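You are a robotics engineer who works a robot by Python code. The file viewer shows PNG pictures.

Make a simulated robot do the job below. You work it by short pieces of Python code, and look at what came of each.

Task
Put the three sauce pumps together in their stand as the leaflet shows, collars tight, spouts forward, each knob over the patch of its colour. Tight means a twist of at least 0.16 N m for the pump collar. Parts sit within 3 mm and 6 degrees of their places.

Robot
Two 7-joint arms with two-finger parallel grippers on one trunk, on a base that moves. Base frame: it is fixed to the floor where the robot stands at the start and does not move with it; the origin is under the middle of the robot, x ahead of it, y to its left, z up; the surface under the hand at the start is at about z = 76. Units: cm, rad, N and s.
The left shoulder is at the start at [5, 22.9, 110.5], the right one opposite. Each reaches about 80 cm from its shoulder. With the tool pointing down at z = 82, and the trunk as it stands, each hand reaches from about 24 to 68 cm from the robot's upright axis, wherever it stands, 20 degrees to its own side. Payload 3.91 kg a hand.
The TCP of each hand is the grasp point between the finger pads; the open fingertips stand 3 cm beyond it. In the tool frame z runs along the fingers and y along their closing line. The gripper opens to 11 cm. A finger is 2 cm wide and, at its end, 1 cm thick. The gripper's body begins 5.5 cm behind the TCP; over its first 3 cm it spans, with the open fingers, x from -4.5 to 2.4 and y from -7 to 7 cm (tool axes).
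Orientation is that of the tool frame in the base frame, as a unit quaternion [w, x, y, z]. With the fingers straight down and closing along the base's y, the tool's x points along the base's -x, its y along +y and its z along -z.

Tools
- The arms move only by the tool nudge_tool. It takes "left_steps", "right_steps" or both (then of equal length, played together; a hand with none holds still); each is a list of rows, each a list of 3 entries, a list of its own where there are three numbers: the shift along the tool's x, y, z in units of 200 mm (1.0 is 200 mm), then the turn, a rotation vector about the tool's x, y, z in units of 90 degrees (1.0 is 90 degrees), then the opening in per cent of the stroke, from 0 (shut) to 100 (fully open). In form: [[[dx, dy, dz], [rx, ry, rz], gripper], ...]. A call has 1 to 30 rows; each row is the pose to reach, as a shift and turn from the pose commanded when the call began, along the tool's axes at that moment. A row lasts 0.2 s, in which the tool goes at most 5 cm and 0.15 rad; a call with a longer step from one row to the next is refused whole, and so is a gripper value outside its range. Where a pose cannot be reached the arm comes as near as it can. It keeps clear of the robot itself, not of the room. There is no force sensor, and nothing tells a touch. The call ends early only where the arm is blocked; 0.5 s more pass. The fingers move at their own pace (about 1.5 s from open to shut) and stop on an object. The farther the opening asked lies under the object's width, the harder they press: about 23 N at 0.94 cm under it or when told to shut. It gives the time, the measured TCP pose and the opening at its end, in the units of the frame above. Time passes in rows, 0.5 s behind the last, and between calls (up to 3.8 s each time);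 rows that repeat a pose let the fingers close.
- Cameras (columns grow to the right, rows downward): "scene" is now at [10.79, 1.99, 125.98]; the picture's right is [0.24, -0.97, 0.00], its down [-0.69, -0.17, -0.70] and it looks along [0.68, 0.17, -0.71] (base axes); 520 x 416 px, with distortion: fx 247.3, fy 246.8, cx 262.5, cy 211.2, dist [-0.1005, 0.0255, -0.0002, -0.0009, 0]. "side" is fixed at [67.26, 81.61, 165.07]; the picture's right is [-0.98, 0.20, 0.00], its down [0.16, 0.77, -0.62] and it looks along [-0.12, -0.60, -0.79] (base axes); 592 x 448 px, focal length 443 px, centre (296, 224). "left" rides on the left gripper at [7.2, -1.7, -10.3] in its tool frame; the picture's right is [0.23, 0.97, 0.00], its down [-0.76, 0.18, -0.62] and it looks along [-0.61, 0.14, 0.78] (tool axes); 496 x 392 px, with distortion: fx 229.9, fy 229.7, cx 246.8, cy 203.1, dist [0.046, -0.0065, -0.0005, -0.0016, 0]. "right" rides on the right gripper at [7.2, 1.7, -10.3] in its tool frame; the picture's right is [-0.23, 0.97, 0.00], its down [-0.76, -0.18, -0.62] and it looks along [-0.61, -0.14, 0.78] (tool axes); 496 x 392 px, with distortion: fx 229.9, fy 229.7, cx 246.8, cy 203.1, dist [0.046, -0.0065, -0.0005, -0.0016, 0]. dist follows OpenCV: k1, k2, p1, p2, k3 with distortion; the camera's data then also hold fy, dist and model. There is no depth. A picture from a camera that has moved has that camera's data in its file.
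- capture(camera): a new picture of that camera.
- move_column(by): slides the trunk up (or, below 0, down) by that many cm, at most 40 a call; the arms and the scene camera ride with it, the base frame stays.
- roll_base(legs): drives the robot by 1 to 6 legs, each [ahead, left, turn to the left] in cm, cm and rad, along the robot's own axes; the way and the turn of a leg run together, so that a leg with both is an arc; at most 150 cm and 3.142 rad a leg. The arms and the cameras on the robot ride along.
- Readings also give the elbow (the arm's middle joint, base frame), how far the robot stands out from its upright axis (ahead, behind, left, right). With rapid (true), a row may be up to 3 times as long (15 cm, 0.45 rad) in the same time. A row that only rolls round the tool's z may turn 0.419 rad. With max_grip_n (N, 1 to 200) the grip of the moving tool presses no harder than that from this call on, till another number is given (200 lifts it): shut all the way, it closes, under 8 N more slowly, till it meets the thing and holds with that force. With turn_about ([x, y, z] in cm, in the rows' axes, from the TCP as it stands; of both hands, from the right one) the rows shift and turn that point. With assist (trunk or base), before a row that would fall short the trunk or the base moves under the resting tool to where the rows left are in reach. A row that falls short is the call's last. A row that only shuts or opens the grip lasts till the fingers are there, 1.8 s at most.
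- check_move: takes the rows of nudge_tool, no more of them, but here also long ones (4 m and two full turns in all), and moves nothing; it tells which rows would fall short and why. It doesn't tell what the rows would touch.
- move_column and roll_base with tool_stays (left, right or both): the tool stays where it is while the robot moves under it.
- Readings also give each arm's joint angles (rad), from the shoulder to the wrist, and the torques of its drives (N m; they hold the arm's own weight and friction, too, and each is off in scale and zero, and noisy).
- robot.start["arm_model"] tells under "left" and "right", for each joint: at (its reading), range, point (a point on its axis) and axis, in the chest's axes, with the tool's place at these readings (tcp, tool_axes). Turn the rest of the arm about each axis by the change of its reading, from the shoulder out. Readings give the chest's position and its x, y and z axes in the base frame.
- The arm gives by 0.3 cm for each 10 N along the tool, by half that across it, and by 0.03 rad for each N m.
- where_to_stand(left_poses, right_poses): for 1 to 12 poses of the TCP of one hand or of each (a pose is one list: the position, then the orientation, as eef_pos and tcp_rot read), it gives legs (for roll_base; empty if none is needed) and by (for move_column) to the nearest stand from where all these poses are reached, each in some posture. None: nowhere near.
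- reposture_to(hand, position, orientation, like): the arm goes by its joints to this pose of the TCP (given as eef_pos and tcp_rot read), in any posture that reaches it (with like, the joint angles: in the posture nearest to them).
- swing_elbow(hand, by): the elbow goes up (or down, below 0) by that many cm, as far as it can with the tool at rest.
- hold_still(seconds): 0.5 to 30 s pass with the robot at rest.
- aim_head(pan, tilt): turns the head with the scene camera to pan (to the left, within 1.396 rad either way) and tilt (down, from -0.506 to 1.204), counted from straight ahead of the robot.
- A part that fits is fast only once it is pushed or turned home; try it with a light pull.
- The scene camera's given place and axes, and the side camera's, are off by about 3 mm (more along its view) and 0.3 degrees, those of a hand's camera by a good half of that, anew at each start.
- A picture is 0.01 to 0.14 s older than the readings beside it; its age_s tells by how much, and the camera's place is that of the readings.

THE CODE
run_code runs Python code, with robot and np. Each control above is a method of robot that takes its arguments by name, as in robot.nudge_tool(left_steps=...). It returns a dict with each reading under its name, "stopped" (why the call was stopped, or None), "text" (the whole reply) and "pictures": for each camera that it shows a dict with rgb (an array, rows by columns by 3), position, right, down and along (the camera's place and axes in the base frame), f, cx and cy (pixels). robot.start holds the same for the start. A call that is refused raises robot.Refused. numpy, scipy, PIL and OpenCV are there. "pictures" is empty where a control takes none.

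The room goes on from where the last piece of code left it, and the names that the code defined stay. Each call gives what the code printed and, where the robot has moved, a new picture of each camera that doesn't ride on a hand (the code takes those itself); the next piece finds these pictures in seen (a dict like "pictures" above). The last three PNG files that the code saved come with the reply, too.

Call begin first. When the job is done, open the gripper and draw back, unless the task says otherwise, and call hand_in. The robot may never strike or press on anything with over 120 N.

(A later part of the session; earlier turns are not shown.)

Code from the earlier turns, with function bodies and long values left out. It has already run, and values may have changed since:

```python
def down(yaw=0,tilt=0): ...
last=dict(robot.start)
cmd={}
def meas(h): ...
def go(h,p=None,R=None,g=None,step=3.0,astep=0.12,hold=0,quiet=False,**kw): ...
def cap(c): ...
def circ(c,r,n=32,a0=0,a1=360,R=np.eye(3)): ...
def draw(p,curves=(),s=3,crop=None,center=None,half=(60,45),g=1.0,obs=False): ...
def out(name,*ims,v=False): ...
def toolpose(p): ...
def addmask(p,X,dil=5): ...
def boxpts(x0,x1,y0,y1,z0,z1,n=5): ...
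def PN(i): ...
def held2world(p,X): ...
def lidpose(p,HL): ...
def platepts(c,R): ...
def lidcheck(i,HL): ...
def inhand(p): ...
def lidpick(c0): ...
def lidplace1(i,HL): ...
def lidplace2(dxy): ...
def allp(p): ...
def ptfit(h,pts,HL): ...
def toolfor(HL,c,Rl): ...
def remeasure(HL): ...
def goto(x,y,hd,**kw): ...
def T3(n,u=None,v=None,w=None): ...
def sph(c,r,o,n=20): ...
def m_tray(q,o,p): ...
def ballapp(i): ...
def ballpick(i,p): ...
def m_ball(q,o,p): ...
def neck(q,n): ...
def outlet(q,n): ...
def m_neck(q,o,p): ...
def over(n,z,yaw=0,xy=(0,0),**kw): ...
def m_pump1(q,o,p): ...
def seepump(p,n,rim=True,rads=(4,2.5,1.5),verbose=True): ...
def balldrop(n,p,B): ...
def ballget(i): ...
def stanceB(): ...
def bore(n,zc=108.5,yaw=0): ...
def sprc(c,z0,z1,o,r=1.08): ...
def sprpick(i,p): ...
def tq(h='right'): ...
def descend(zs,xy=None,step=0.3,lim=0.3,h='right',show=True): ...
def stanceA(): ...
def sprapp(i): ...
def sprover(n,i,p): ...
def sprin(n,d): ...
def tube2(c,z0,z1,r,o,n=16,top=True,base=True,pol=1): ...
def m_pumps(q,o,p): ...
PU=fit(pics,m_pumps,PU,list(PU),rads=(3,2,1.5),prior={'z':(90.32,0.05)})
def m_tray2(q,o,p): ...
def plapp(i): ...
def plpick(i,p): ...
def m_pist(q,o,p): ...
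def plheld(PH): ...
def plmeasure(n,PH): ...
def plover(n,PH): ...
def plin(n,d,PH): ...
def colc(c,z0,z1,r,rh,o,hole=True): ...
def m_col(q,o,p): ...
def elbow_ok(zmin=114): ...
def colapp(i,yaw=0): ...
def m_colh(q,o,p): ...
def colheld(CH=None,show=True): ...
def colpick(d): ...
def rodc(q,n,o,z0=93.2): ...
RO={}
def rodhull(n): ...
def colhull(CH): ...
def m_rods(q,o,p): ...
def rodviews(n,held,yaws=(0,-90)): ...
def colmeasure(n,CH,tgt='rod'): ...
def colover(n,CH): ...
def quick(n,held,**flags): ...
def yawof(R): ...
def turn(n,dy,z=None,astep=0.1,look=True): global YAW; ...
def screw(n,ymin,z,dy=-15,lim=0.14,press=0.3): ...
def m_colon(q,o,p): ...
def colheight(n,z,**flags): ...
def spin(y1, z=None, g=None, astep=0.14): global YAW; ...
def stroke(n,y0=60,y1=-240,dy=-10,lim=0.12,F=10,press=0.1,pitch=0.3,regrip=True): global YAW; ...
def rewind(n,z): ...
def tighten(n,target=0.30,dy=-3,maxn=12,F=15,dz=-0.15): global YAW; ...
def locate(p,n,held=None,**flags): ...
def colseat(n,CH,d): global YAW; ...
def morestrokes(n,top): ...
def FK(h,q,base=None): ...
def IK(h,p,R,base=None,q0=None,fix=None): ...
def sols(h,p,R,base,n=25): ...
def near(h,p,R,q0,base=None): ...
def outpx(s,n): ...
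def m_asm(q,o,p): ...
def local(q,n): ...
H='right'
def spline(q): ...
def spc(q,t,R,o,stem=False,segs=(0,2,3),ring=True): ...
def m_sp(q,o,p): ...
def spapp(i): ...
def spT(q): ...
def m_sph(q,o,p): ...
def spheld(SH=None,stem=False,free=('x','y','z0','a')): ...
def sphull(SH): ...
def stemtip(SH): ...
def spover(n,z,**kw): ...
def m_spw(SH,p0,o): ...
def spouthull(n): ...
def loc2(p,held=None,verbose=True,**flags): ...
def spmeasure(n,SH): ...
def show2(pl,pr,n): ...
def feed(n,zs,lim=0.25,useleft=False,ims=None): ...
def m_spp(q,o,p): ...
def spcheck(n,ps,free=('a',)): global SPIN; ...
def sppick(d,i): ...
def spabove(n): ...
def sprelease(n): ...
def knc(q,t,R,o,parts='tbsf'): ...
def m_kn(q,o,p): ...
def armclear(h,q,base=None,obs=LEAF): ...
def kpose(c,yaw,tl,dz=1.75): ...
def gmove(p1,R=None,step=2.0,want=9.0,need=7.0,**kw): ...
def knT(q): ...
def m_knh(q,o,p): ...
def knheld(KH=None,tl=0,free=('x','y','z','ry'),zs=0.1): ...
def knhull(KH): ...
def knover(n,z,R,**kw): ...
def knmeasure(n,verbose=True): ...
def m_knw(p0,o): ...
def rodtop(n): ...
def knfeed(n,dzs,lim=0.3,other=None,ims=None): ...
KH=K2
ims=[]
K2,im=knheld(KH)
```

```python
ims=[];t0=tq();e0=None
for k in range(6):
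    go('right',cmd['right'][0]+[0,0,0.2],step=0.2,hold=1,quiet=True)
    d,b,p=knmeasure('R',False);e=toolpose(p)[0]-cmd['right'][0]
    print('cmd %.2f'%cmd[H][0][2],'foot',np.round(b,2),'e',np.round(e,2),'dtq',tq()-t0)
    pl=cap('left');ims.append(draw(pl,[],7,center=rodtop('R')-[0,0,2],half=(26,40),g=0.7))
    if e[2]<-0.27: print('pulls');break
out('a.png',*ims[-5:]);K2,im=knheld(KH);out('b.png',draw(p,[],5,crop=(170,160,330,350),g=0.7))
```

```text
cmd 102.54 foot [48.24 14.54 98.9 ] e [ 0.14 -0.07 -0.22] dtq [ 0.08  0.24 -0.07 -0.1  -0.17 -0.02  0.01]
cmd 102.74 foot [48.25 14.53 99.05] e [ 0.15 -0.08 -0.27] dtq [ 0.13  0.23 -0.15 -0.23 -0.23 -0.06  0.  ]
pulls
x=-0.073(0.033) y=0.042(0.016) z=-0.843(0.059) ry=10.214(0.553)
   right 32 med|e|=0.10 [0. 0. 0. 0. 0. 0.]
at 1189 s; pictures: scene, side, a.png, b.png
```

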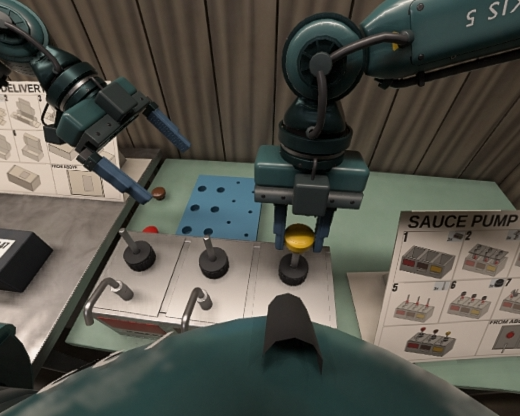

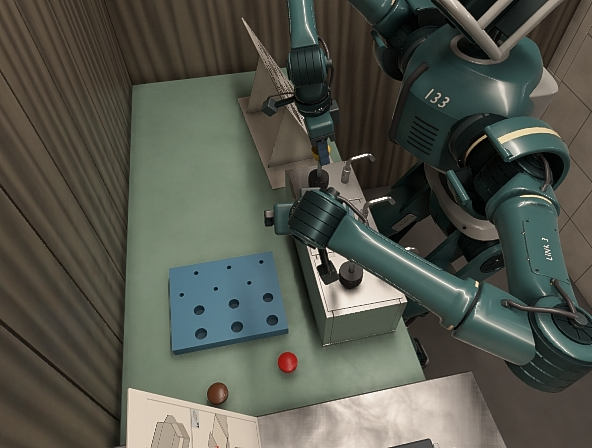

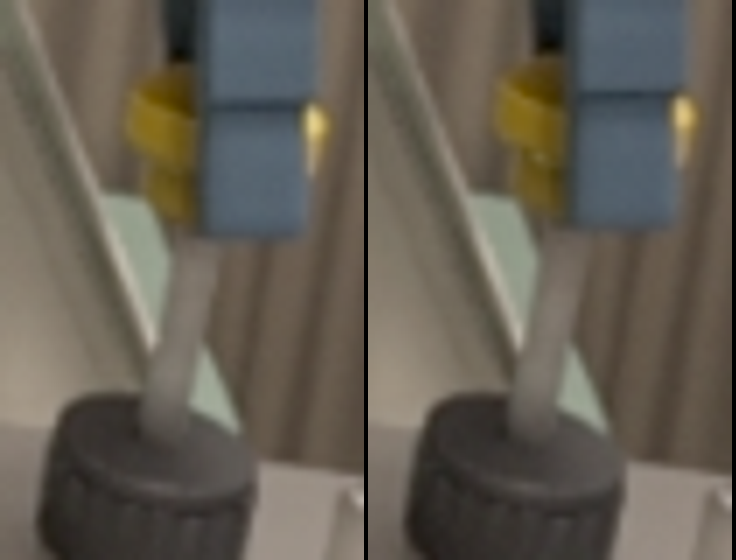

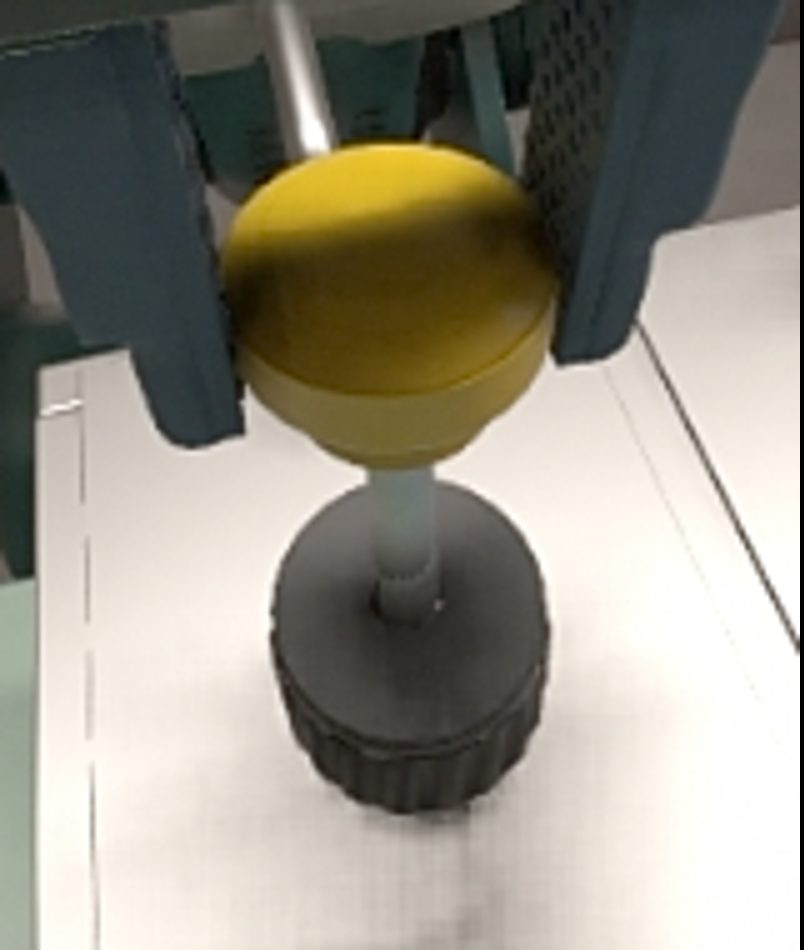

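```python
KH=K2
p=knfeed('R',[0,-0.3,-0.3,-0.2,-0.15,-0.1],lim=0.16)
go('right',g=58,quiet=True);go('right',hold=2,quiet=True)
p1=cap('right');pl=cap('left')
go('right',cmd['right'][0]+[0.6,0,7],step=1.2,hold=1)
p2=cap('right');pl2=cap('left')
out('a.png',draw(p1,[],5,crop=(170,160,330,350),g=0.7),draw(p2,[],5,crop=(170,200,330,390),g=0.7))
out('b.png',draw(pl,[],10,center=rodtop('R')-[0,0,2],half=(26,45),g=0.7),draw(pl2,[],10,center=rodtop('R')-[0,0,2],half=(26,45),g=0.7))
```

```text
cmd 102.74 foot [48.3  14.53 99.09] dev [0. 0. 0.] dtq [0. 0. 0. 0. 0. 0. 0.] gap 3.8
cmd 102.44 foot [48.3  14.53 98.9 ] dev [-0.    0.01  0.11] dtq [-0.9  -0.88 -0.35  0.18 -0.16 -0.11  0.01] gap 3.8
cmd 102.14 foot [48.3  14.53 98.56] dev [-0.01  0.01  0.07] dtq [-0.84 -0.78 -0.46  0.45 -0.15 -0.11  0.03] gap 3.8
cmd 101.94 foot [48.27 14.53 98.33] dev [-0.04  0.01  0.04] dtq [-0.2  -0.76 -0.17  0.75  0.25  0.02  0.02] gap 3.8
cmd 101.79 foot [48.24 14.54 98.3 ] dev [-0.08  0.02  0.16] dtq [-1.66 -0.88 -0.57  1.13  0.33  0.01 -0.02] gap 3.8
resistance
right t=1195.8 pos=[ 48.83  14.85 108.6 ] err=[ 0.006  0.195 -0.187] roterr(deg)=[-0.228  0.098  0.02 ] gap=6.41 q=[ 2.337  0.319 -1.892  1.901 -0.709  1.377  1.342] elbow [45.07, -13.87, 133.17]
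at 1196 s; pictures: scene, side, a.png, b.png
```

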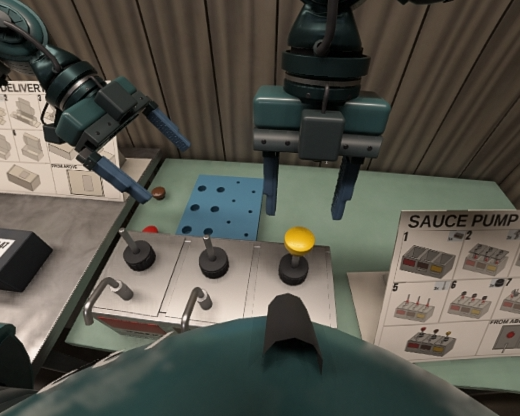

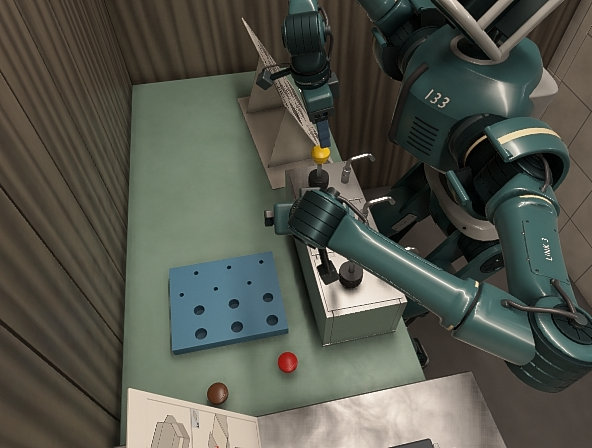

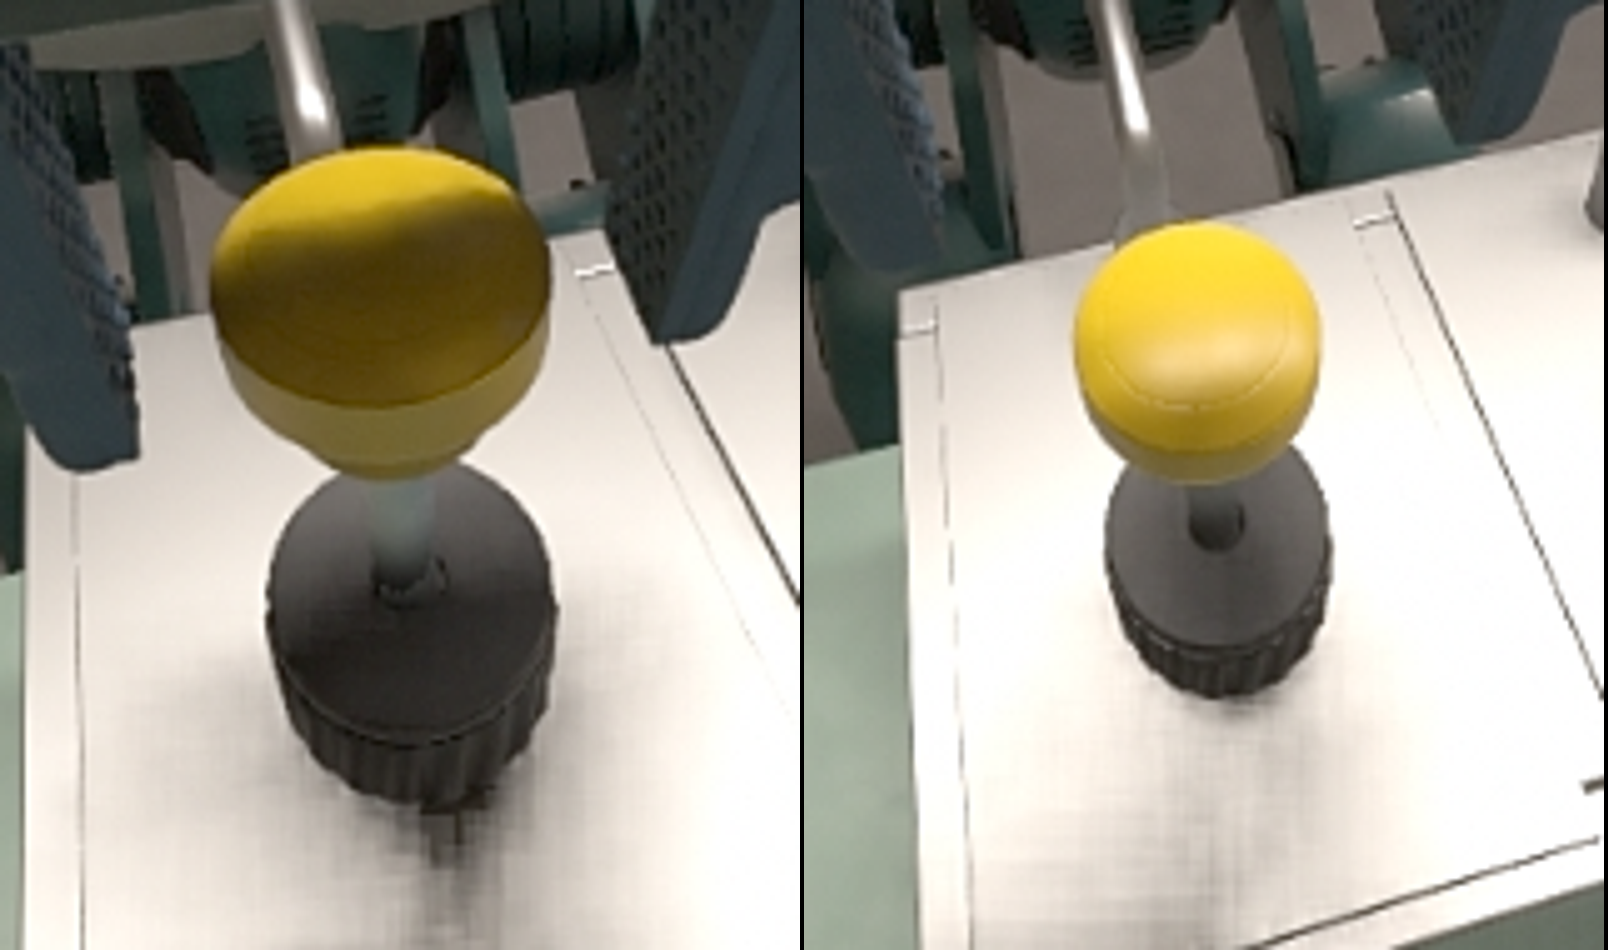

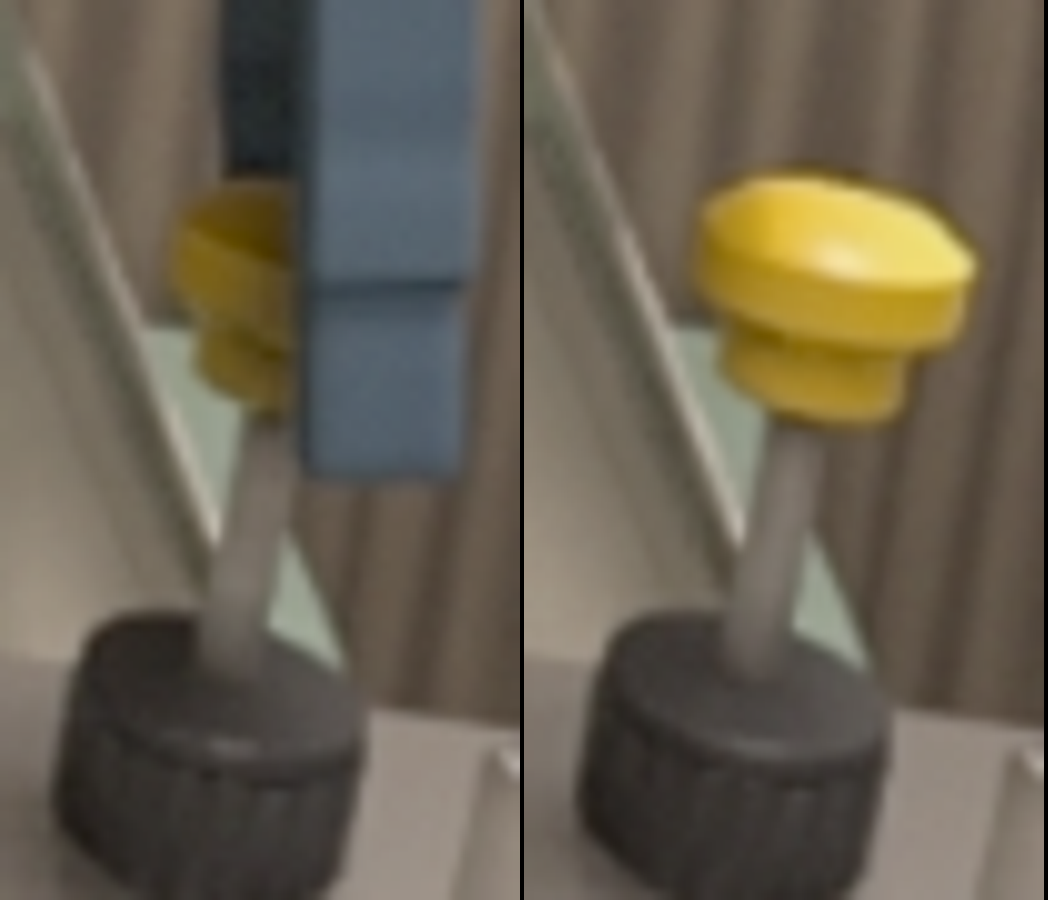

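```python
KNIN='R'
def knobhull(n): return np.vstack([circ([RO['rx'+n],RO['ry'+n],98.25+z],r,14) for z,r in((0,1.4),(1.4,2.1),(2.55,2.1),(3.1,1.2))])
_loc2=loc2
def loc2(p,held=None,verbose=True,**flags):
    for k in KNIN: addmask(p,knobhull(k),5)
    _loc2(p,held,verbose,**flags)
spover('R',108,g=30,quiet=True);spover('R',102.3,step=1.5,hold=1)
p=cap('right');loc2(p);t=toolpose(p)[0];print(t)
go('right',cmd['right'][0]+np.array([41.60,14.52,97.95])-t,step=0.8,hold=1)
p=cap('right');loc2(p);t=toolpose(p)[0];print(t)
go('right',g=0,quiet=True);go('right',hold=2)
p=cap('right');out('a.png',draw(p,[],5,crop=(170,140,330,330),g=0.7))
pl=cap('left');out('b.png',draw(pl,[],12,center=outlet(PU,'R')+[0,0,1],half=(30,40),g=0.7))
```

```text
right t=1198.0 pos=[ 41.62  14.64 102.18] err=[ 0.01   0.101 -0.12 ] roterr(deg)=[-0.458 -0.    -0.115] gap=3.31 q=[ 2.44   0.246 -1.918  2.279 -0.895  1.033  1.688] elbow [43.15, -11.55, 135.69]
  located: n=90 med=0.32 d= [ 0.017 -0.067 -0.124  0.027  0.195 -0.036] true-cmd [ 0.066 -0.028 -0.118] rot [-0.266  0.224 -0.204]
[ 41.676  14.511 102.182]
right t=1199.6 pos=[41.6  14.52 97.82] err=[ 0.066 -0.028 -0.248] roterr(deg)=[-0.458 -0.    -0.115] gap=3.31 q=[ 2.405  0.162 -2.019  2.32  -1.009  0.894  1.759] elbow [44.79, -8.88, 135.01]
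  located: n=44 med=0.33 d= [-0.046 -0.038 -0.116 -0.024  0.081 -0.024] true-cmd [ 0.024 -0.053 -0.163] rot [-0.326  0.085 -0.163]
[41.558 14.495 97.905]
right t=1201.3 pos=[41.54 14.53 98.03] err=[ 0.006 -0.018 -0.038] roterr(deg)=[-0.458 -0.    -0.115] gap=0.87 q=[ 2.407  0.164 -2.018  2.318 -1.005  0.895  1.758] elbow [44.27, -9.21, 135.13]
at 1201 s; pictures: scene, side, a.png, b.png
```

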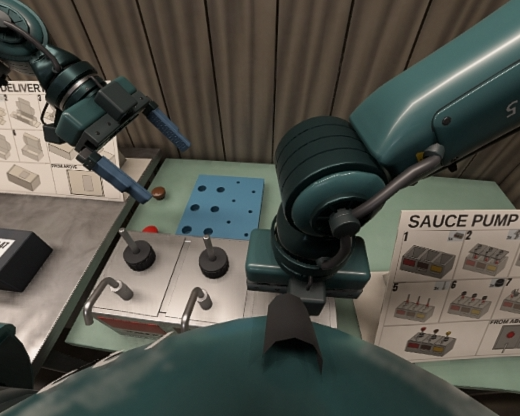

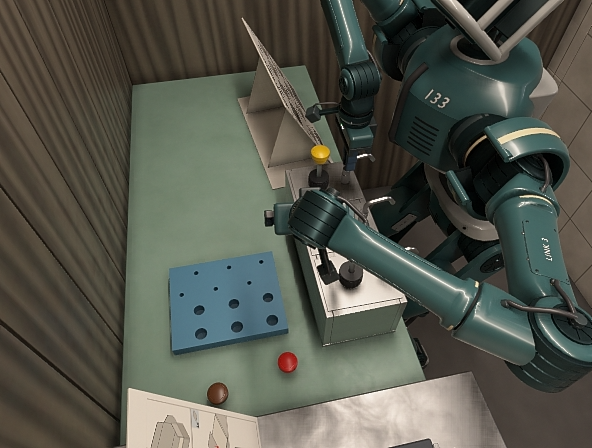

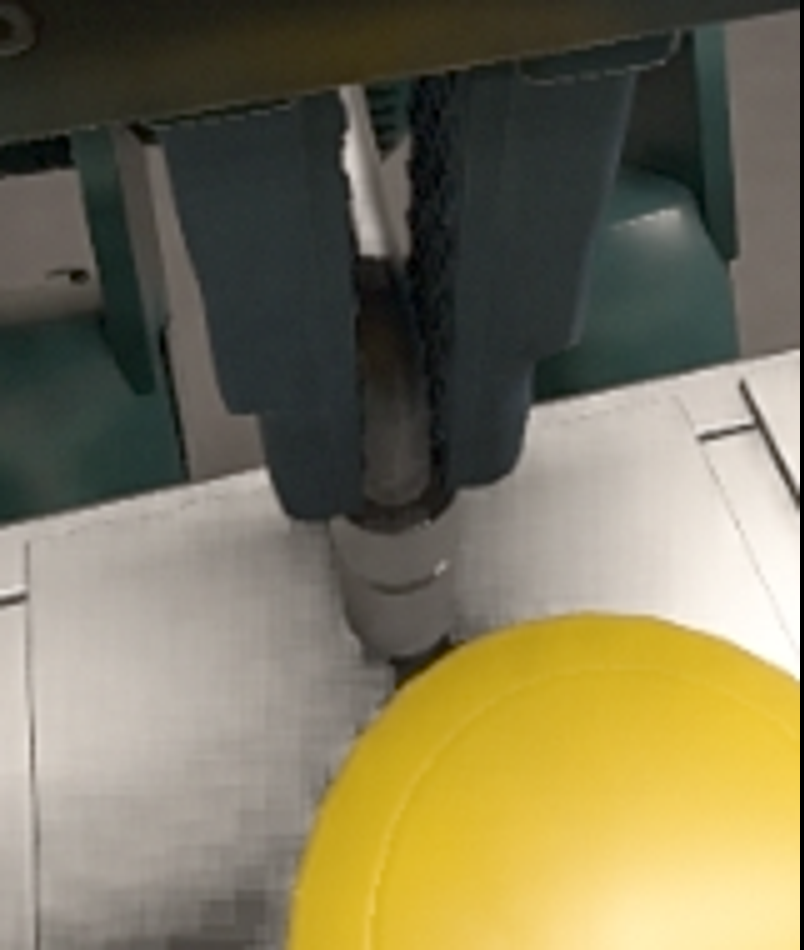

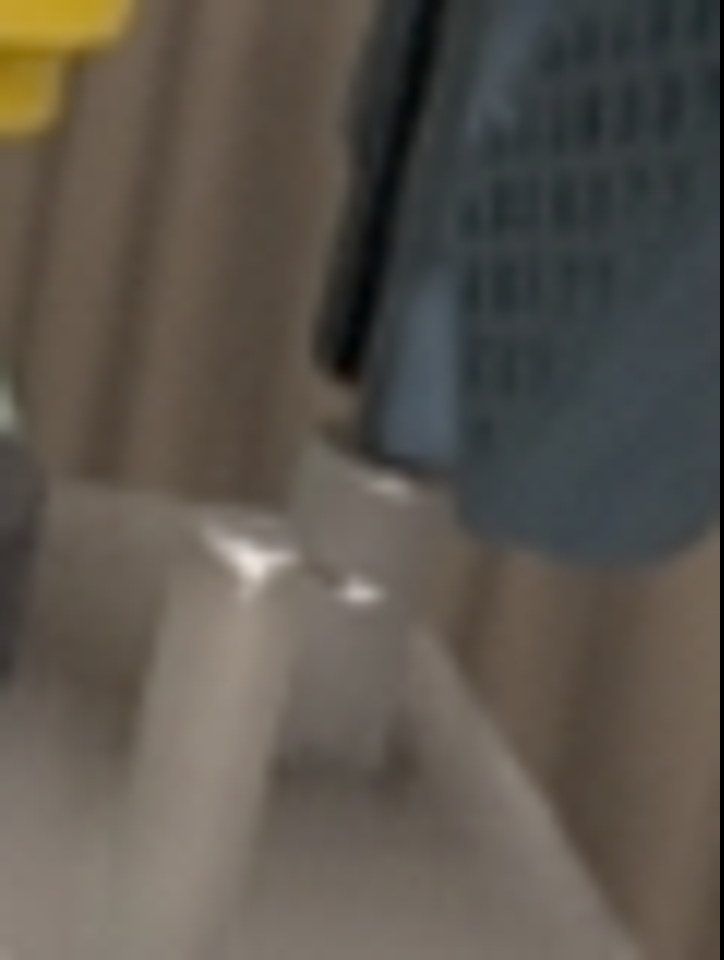

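```python
def spforce(dzs,lim):
    t0=tq();ims=[]
    for dz in dzs:
        go('right',cmd['right'][0]+[0,0,dz],step=0.25,hold=1,quiet=True)
        p=cap('right');loc2(p,verbose=False);t=toolpose(p)[0];e=t-cmd['right'][0]
        print('cmd %.2f'%cmd['right'][0][2],'true',np.round(t,2),'e',np.round(e,2),'meas',np.round(meas('right')[0]-cmd['right'][0],2),'dtq',tq()-t0,last['right_finger_gap'])
        ims.append(np.vstack([draw(p,[],8,crop=(225,225,273,285),g=0.7),draw(cap('left'),[],8,center=outlet(PU,'R')+[0,0,0.5],half=(24,24),g=0.7)]))
        if e[2]>lim: break
    return ims
ims=spforce([-0.3,-0.3,-0.25,-0.2,-0.2,-0.2,-0.2,-0.15],1.12)
out('a.png',*ims[-5:])
```

```text
cmd 97.77 true [41.55 14.5  98.01] e [ 0.02 -0.05  0.24] meas [ 0.01 -0.01  0.25] dtq [-1.55 -0.97 -1.02  0.72 -0.02 -0.11 -0.02] 0.87
cmd 97.47 true [41.55 14.53 97.97] e [ 0.02 -0.01  0.5 ] meas [0.01 0.02 0.54] dtq [-3.13 -2.85 -2.23  1.42 -0.15 -0.43 -0.02] 0.87
cmd 97.22 true [41.56 14.56 97.87] e [0.03 0.01 0.65] meas [0.09 0.06 0.61] dtq [-4.12 -2.87 -3.65  2.47 -0.37 -0.32 -0.07] 0.88
cmd 97.02 true [41.58 14.56 97.59] e [0.05 0.01 0.57] meas [-0.04  0.18  0.54] dtq [-2.81 -3.36 -2.69  1.9  -0.23 -0.49  0.06] 0.95
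cmd 96.82 true [41.59 14.55 97.44] e [0.05 0.01 0.62] meas [0.02 0.28 0.56] dtq [-3.46 -4.06 -2.97  2.88  0.03 -0.46  0.05] 0.86
cmd 96.62 true [41.59 14.54 97.42] e [ 0.06 -0.01  0.8 ] meas [0.01 0.28 0.75] dtq [-4.7  -3.92 -3.55  3.01  0.11 -0.39 -0.03] 0.85
cmd 96.42 true [41.59 14.56 97.42] e [0.05 0.01 1.  ] meas [0.02 0.28 0.95] dtq [-5.68 -4.88 -4.2   3.49  0.13 -0.51 -0.06] 0.85
cmd 96.27 true [41.59 14.56 97.42] e [0.06 0.02 1.15] meas [0.02 0.28 1.09] dtq [-6.88 -5.56 -4.96  3.96  0.09 -0.67 -0.06] 0.85
at 1206 s; pictures: scene, side, a.png
```

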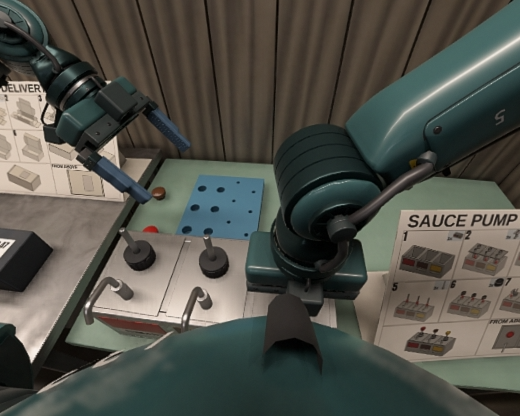

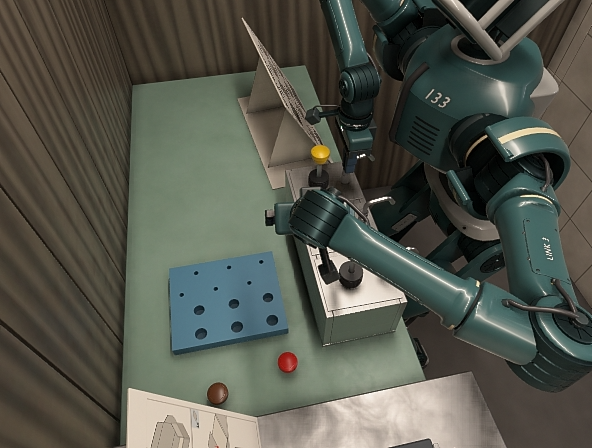

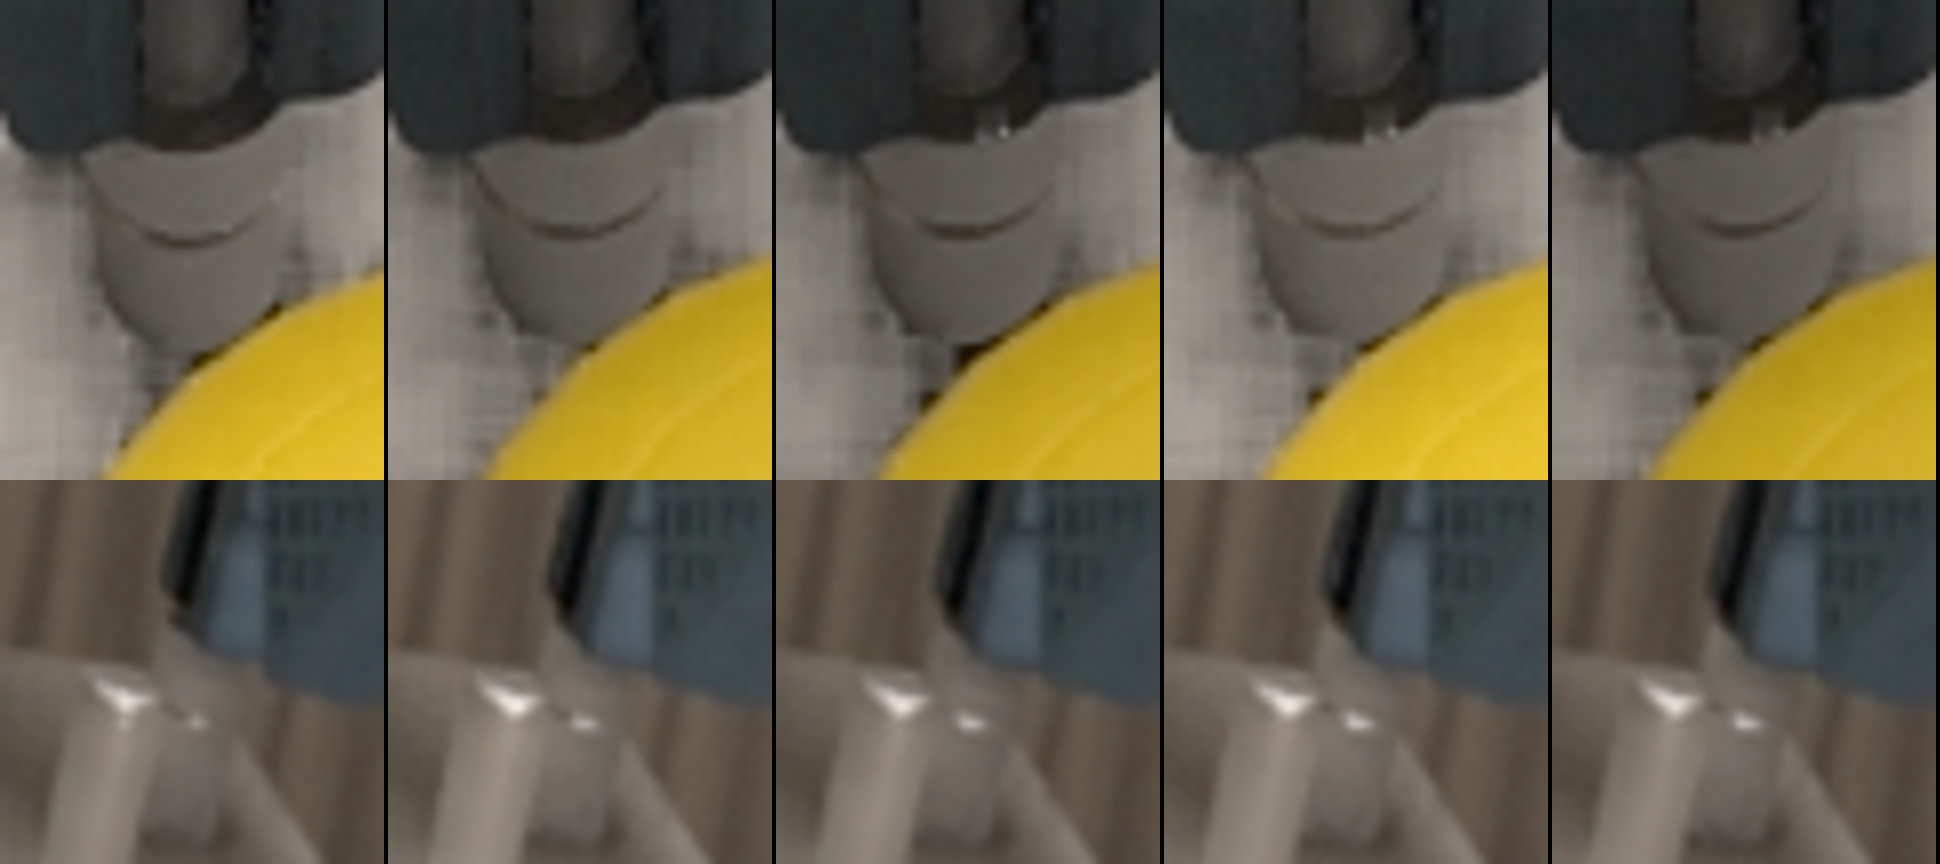

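```python
ims=spforce([0.7,0.45,0.15,0.12,0.12],9)
out('a.png',*ims[-5:])
```

```text
cmd 96.97 true [41.61 14.56 97.42] e [0.07 0.01 0.45] meas [0.03 0.28 0.39] dtq [ 4.02  2.6   2.44 -1.53 -0.07  0.44  0.08] 0.85
cmd 97.42 true [41.6  14.55 97.43] e [0.07 0.01 0.01] meas [ 0.03  0.27 -0.06] dtq [ 6.73  4.69  5.43 -3.39  0.4   0.63  0.09] 0.85
cmd 97.57 true [41.6  14.53 97.44] e [ 0.07 -0.02 -0.13] meas [ 0.03  0.26 -0.2 ] dtq [ 6.39  5.81  5.23 -3.74  0.16  0.68  0.04] 0.85
cmd 97.69 true [41.63 14.54 97.58] e [ 0.09 -0.01 -0.11] meas [-0.04  0.15 -0.2 ] dtq [ 7.24  5.61  5.12 -3.68 -0.02  0.65  0.07] 0.85
cmd 97.81 true [41.6  14.51 97.72] e [ 0.07 -0.03 -0.09] meas [ 0.08  0.07 -0.11] dtq [ 7.24  6.01  5.2  -3.91  0.01  0.72  0.04] 0.85
at 1209 s; pictures: scene, side, a.png
```

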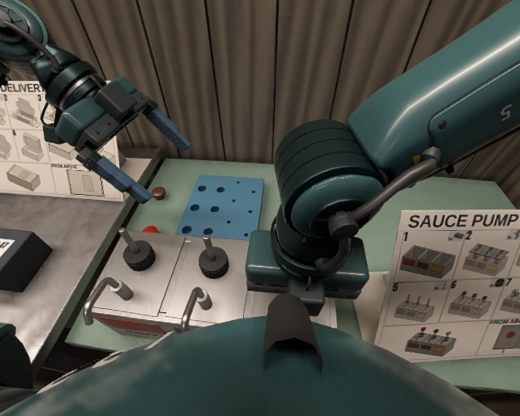

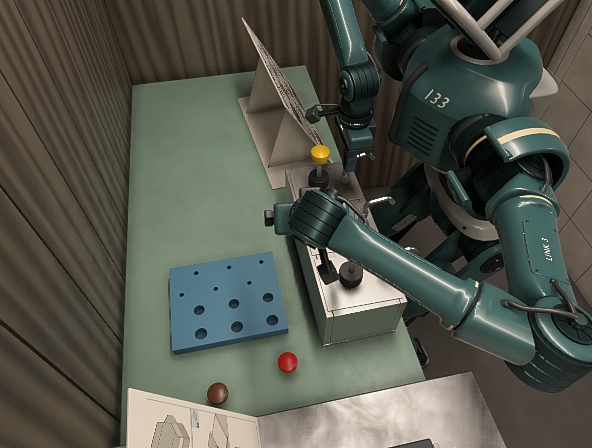

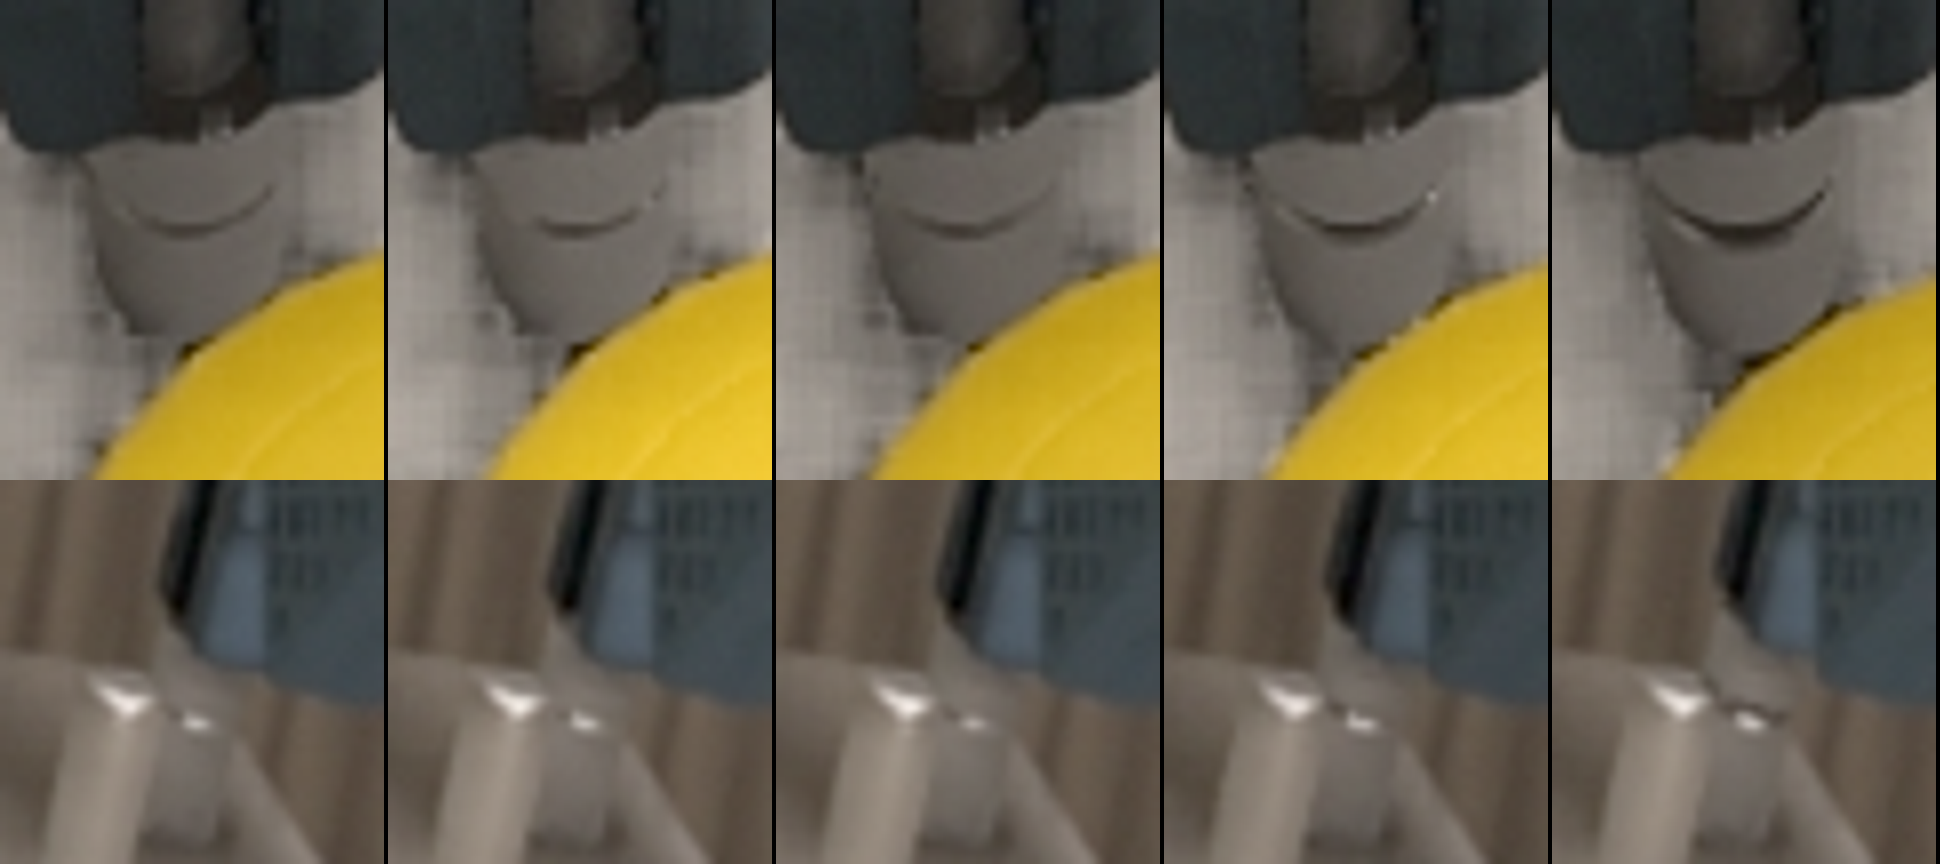

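```python
ims=spforce([-0.3,-0.2,0.08],9)
go('right',g=30,quiet=True);go('right',hold=2,quiet=True)
go('right',cmd['right'][0]*[1,1,0]+[0,0,109],step=1.2,hold=1)
prR2=cap('right');out('a.png',draw(prR2,[],3,g=0.7))
go('right',[56,8,112],down(-150,0),g=60,quiet=True);elbow_ok(120)
qL=np.array(last['left_joint angles'])
for base in[None,(18,10,0,112.7),(18,12,0,108),(19,17,-8,110)]:
    print(base);q=qL
    for c,y in[([76.8,52.8,79.7],90),([62.2,49.1,79.7],0),([48.06,27.35,101.7],0),([47.9,40.1,101.7],0)]:
        q=near('left',c,down(y,0),[1.8,0.7,-1.7,1.7,-1.3,1.4,-1.0],base)
```

```text
cmd 97.51 true [41.58 14.53 97.44] e [ 0.05 -0.02 -0.07] meas [-0.    0.12 -0.12] dtq [-0.49 -1.24 -0.09  1.08  0.15 -0.28  0.07] 0.85
cmd 97.31 true [41.59 14.53 97.44] e [ 0.06 -0.02  0.13] meas [-0.    0.12  0.08] dtq [-1.95 -0.89 -0.84  0.86  0.11 -0.15 -0.02] 0.85
cmd 97.39 true [41.59 14.53 97.44] e [ 0.06 -0.02  0.05] meas [-0.    0.12  0.  ] dtq [-1.56 -1.06 -0.89  0.84  0.05 -0.23  0.02] 0.85
right t=1214.8 pos=[ 41.61  14.62 108.85] err=[ 0.076  0.072 -0.15 ] roterr(deg)=[-0.458 -0.    -0.115] gap=3.32 q=[ 2.515  0.328 -1.796  2.183 -0.735  1.23   1.597] elbow [40.83, -14.08, 136.81]
None
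[76.8 52.8 79.7] yaw 90 q [ 1.42  0.63 -1.83  0.85 -1.43  1.23 -1.36] err 0.00 elbow [ 49.  57. 109.] margin 0.73
[62.2 49.1 79.7] yaw -0 q [ 1.55  1.02 -2.    1.72 -1.66  1.13 -2.42] err 0.00 elbow [ 41.  66. 112.] margin 0.56
[ 48.1  27.4 101.7] yaw -0 q [ 1.89  0.66 -1.59  2.28 -1.27  1.54 -1.53] err 0.00 elbow [ 47.  57. 121.] margin 0.24
[ 47.9  40.1 101.7] yaw -0 q [ 1.9   1.16 -1.61  2.39 -1.28  1.66 -1.9 ] err 0.00 elbow [ 36.  68. 118.] margin 0.12
(18, 10, 0, 112.7)
[76.8 52.8 79.7] yaw 90 q [ 1.4   0.66 -1.81  0.65 -1.37  1.25 -1.59] err 0.00 elbow [ 48.  50. 108.] margin 0.62
[62.2 49.1 79.7] yaw -0 q [ 1.54  1.14 -1.98  1.63 -1.61  1.13 -2.64] err 0.00 elbow [ 37.  60. 111.] margin 0.36
[ 48.1  27.4 101.7] yaw -0 q [ 1.91  0.94 -1.6   2.36 -1.26  1.6  -1.72] err 0.00 elbow [ 42.  57. 119.] margin 0.15
[ 47.9  40.1 101.7] yaw -0 q [ 1.91  1.41 -1.6   2.35 -1.31  1.75 -2.18] err 0.00 elbow [ 30.  63. 115.] margin 0.16
(18, 12, 0, 108)
[76.8 52.8 79.7] yaw 90 q [ 1.51  0.71 -1.83  0.83 -1.4   1.32 -1.47] err 0.00 elbow [ 48.  54. 106.] margin 0.69
[62.2 49.1 79.7] yaw -0 q [ 1.63  1.16 -1.94  1.72 -1.6   1.26 -2.58] err 0.00 elbow [ 37.  63. 108.] margin 0.42
[ 48.1  27.4 101.7] yaw -0 q [ 1.96  0.84 -1.48  2.28 -1.13  1.68 -1.67] err 0.00 elbow [ 43.  57. 117.] margin 0.23
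[ 47.9  40.1 101.7] yaw -0 q [ 2.01  1.3  -1.53  2.31 -1.17  1.83 -2.09] err 0.00 elbow [ 32.  64. 112.] margin 0.18
(19, 17, -8, 110)
[76.8 52.8 79.7] yaw 90 q [ 1.51  0.97 -1.87  1.19 -1.47  1.24 -1.22] err 0.00 elbow [ 49.  61. 108.] margin 0.69
[62.2 49.1 79.7] yaw -0 q [ 1.6   1.32 -1.98  1.92 -1.7   1.21 -2.38] err 0.00 elbow [ 41.  67. 110.] margin 0.58
[ 48.1  27.4 101.7] yaw -0 q [ 2.07  0.82 -1.62  2.39 -1.11  1.54 -1.45] err 0.00 elbow [ 50.  57. 121.] margin 0.13
[ 47.9  40.1 101.7] yaw -0 q [ 2.02  1.37 -1.53  2.49 -1.13  1.78 -1.84] err 0.00 elbow [ 38.  68. 114.] margin 0.03
at 1216 s; pictures: scene, side, a.png
```

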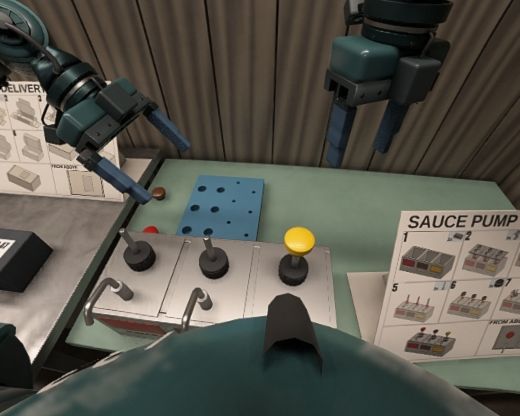

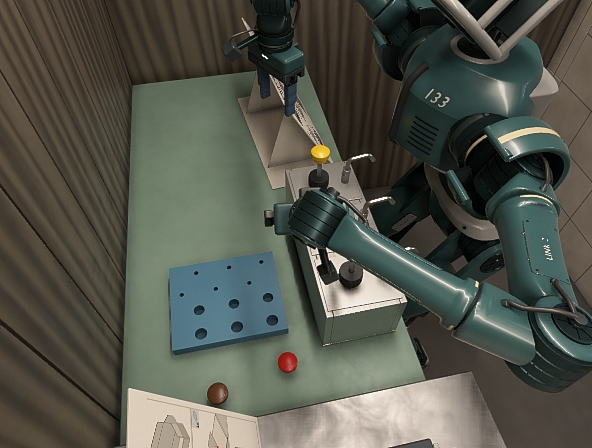

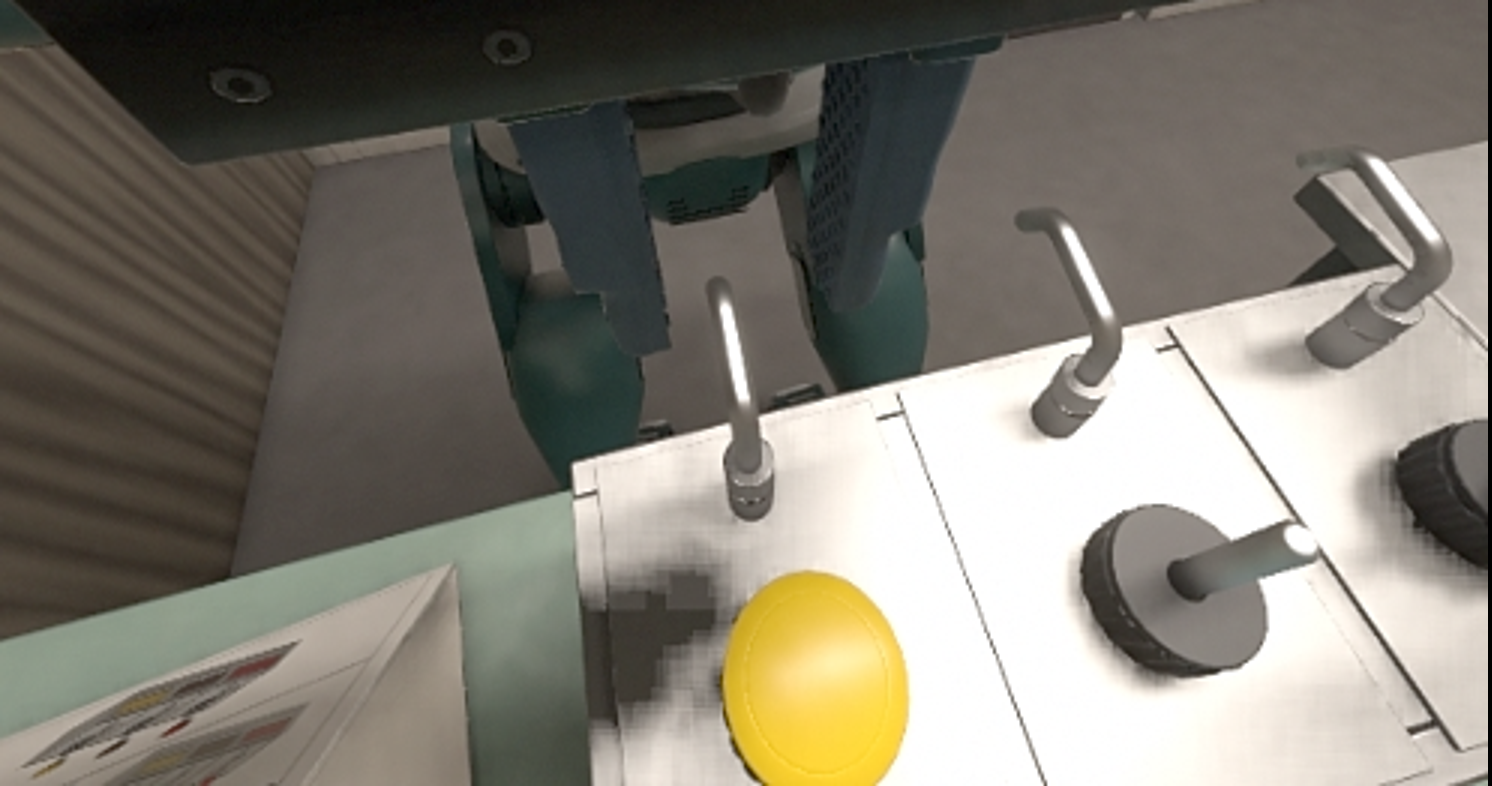

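```python
H='left'
go('left',[60,46,108],down(200,0),quiet=True)
KB=[]
for c,yaw in[((66,49,98),170),((70,47,96),90),((72,47,94),40),((76.8,48,94),90)]:
    go('left',c,down(yaw,0),step=2.5,hold=1);KB.append(cap('left'))
s=cap('side');sc=cap('scene')
out('a.png',*[draw(p,[],2.4,g=0.8) for p in KB[1:]],v=True)
out('b.png',draw(KB[0],[],2.4,g=0.8))
```

```text
left t=1220.7 pos=[66.05 49.2  97.83] err=[ 0.05  0.2  -0.17] roterr(deg)=[-0.114  0.01  -0.098] gap=10.96 q=[ 1.815  1.014 -1.778  1.658 -1.44   1.559  0.45 ] elbow [40.63, 65.37, 116.63]
left t=1223.5 pos=[69.96 47.   95.91] err=[-0.04  0.   -0.09] roterr(deg)=[0.081 0.081 0.   ] gap=10.96 q=[ 1.74   0.867 -1.749  1.482 -1.457  1.536 -0.974] elbow [44.12, 62.3, 115.66]
left t=1225.8 pos=[71.95 47.11 93.9 ] err=[-0.05  0.11 -0.1 ] roterr(deg)=[-0.254  0.029 -0.014] gap=10.96 q=[ 1.691  0.815 -1.745  1.379 -1.468  1.503 -1.894] elbow [45.45, 61.14, 114.79]
left t=1227.8 pos=[76.88 48.09 93.77] err=[ 0.08  0.09 -0.23] roterr(deg)=[-0.243 -0.081  0.324] gap=10.96 q=[ 1.665  0.668 -1.737  1.07  -1.452  1.511 -1.178] elbow [48.2, 57.53, 114.07]
at 1228 s; pictures: scene, side, a.png, b.png
```

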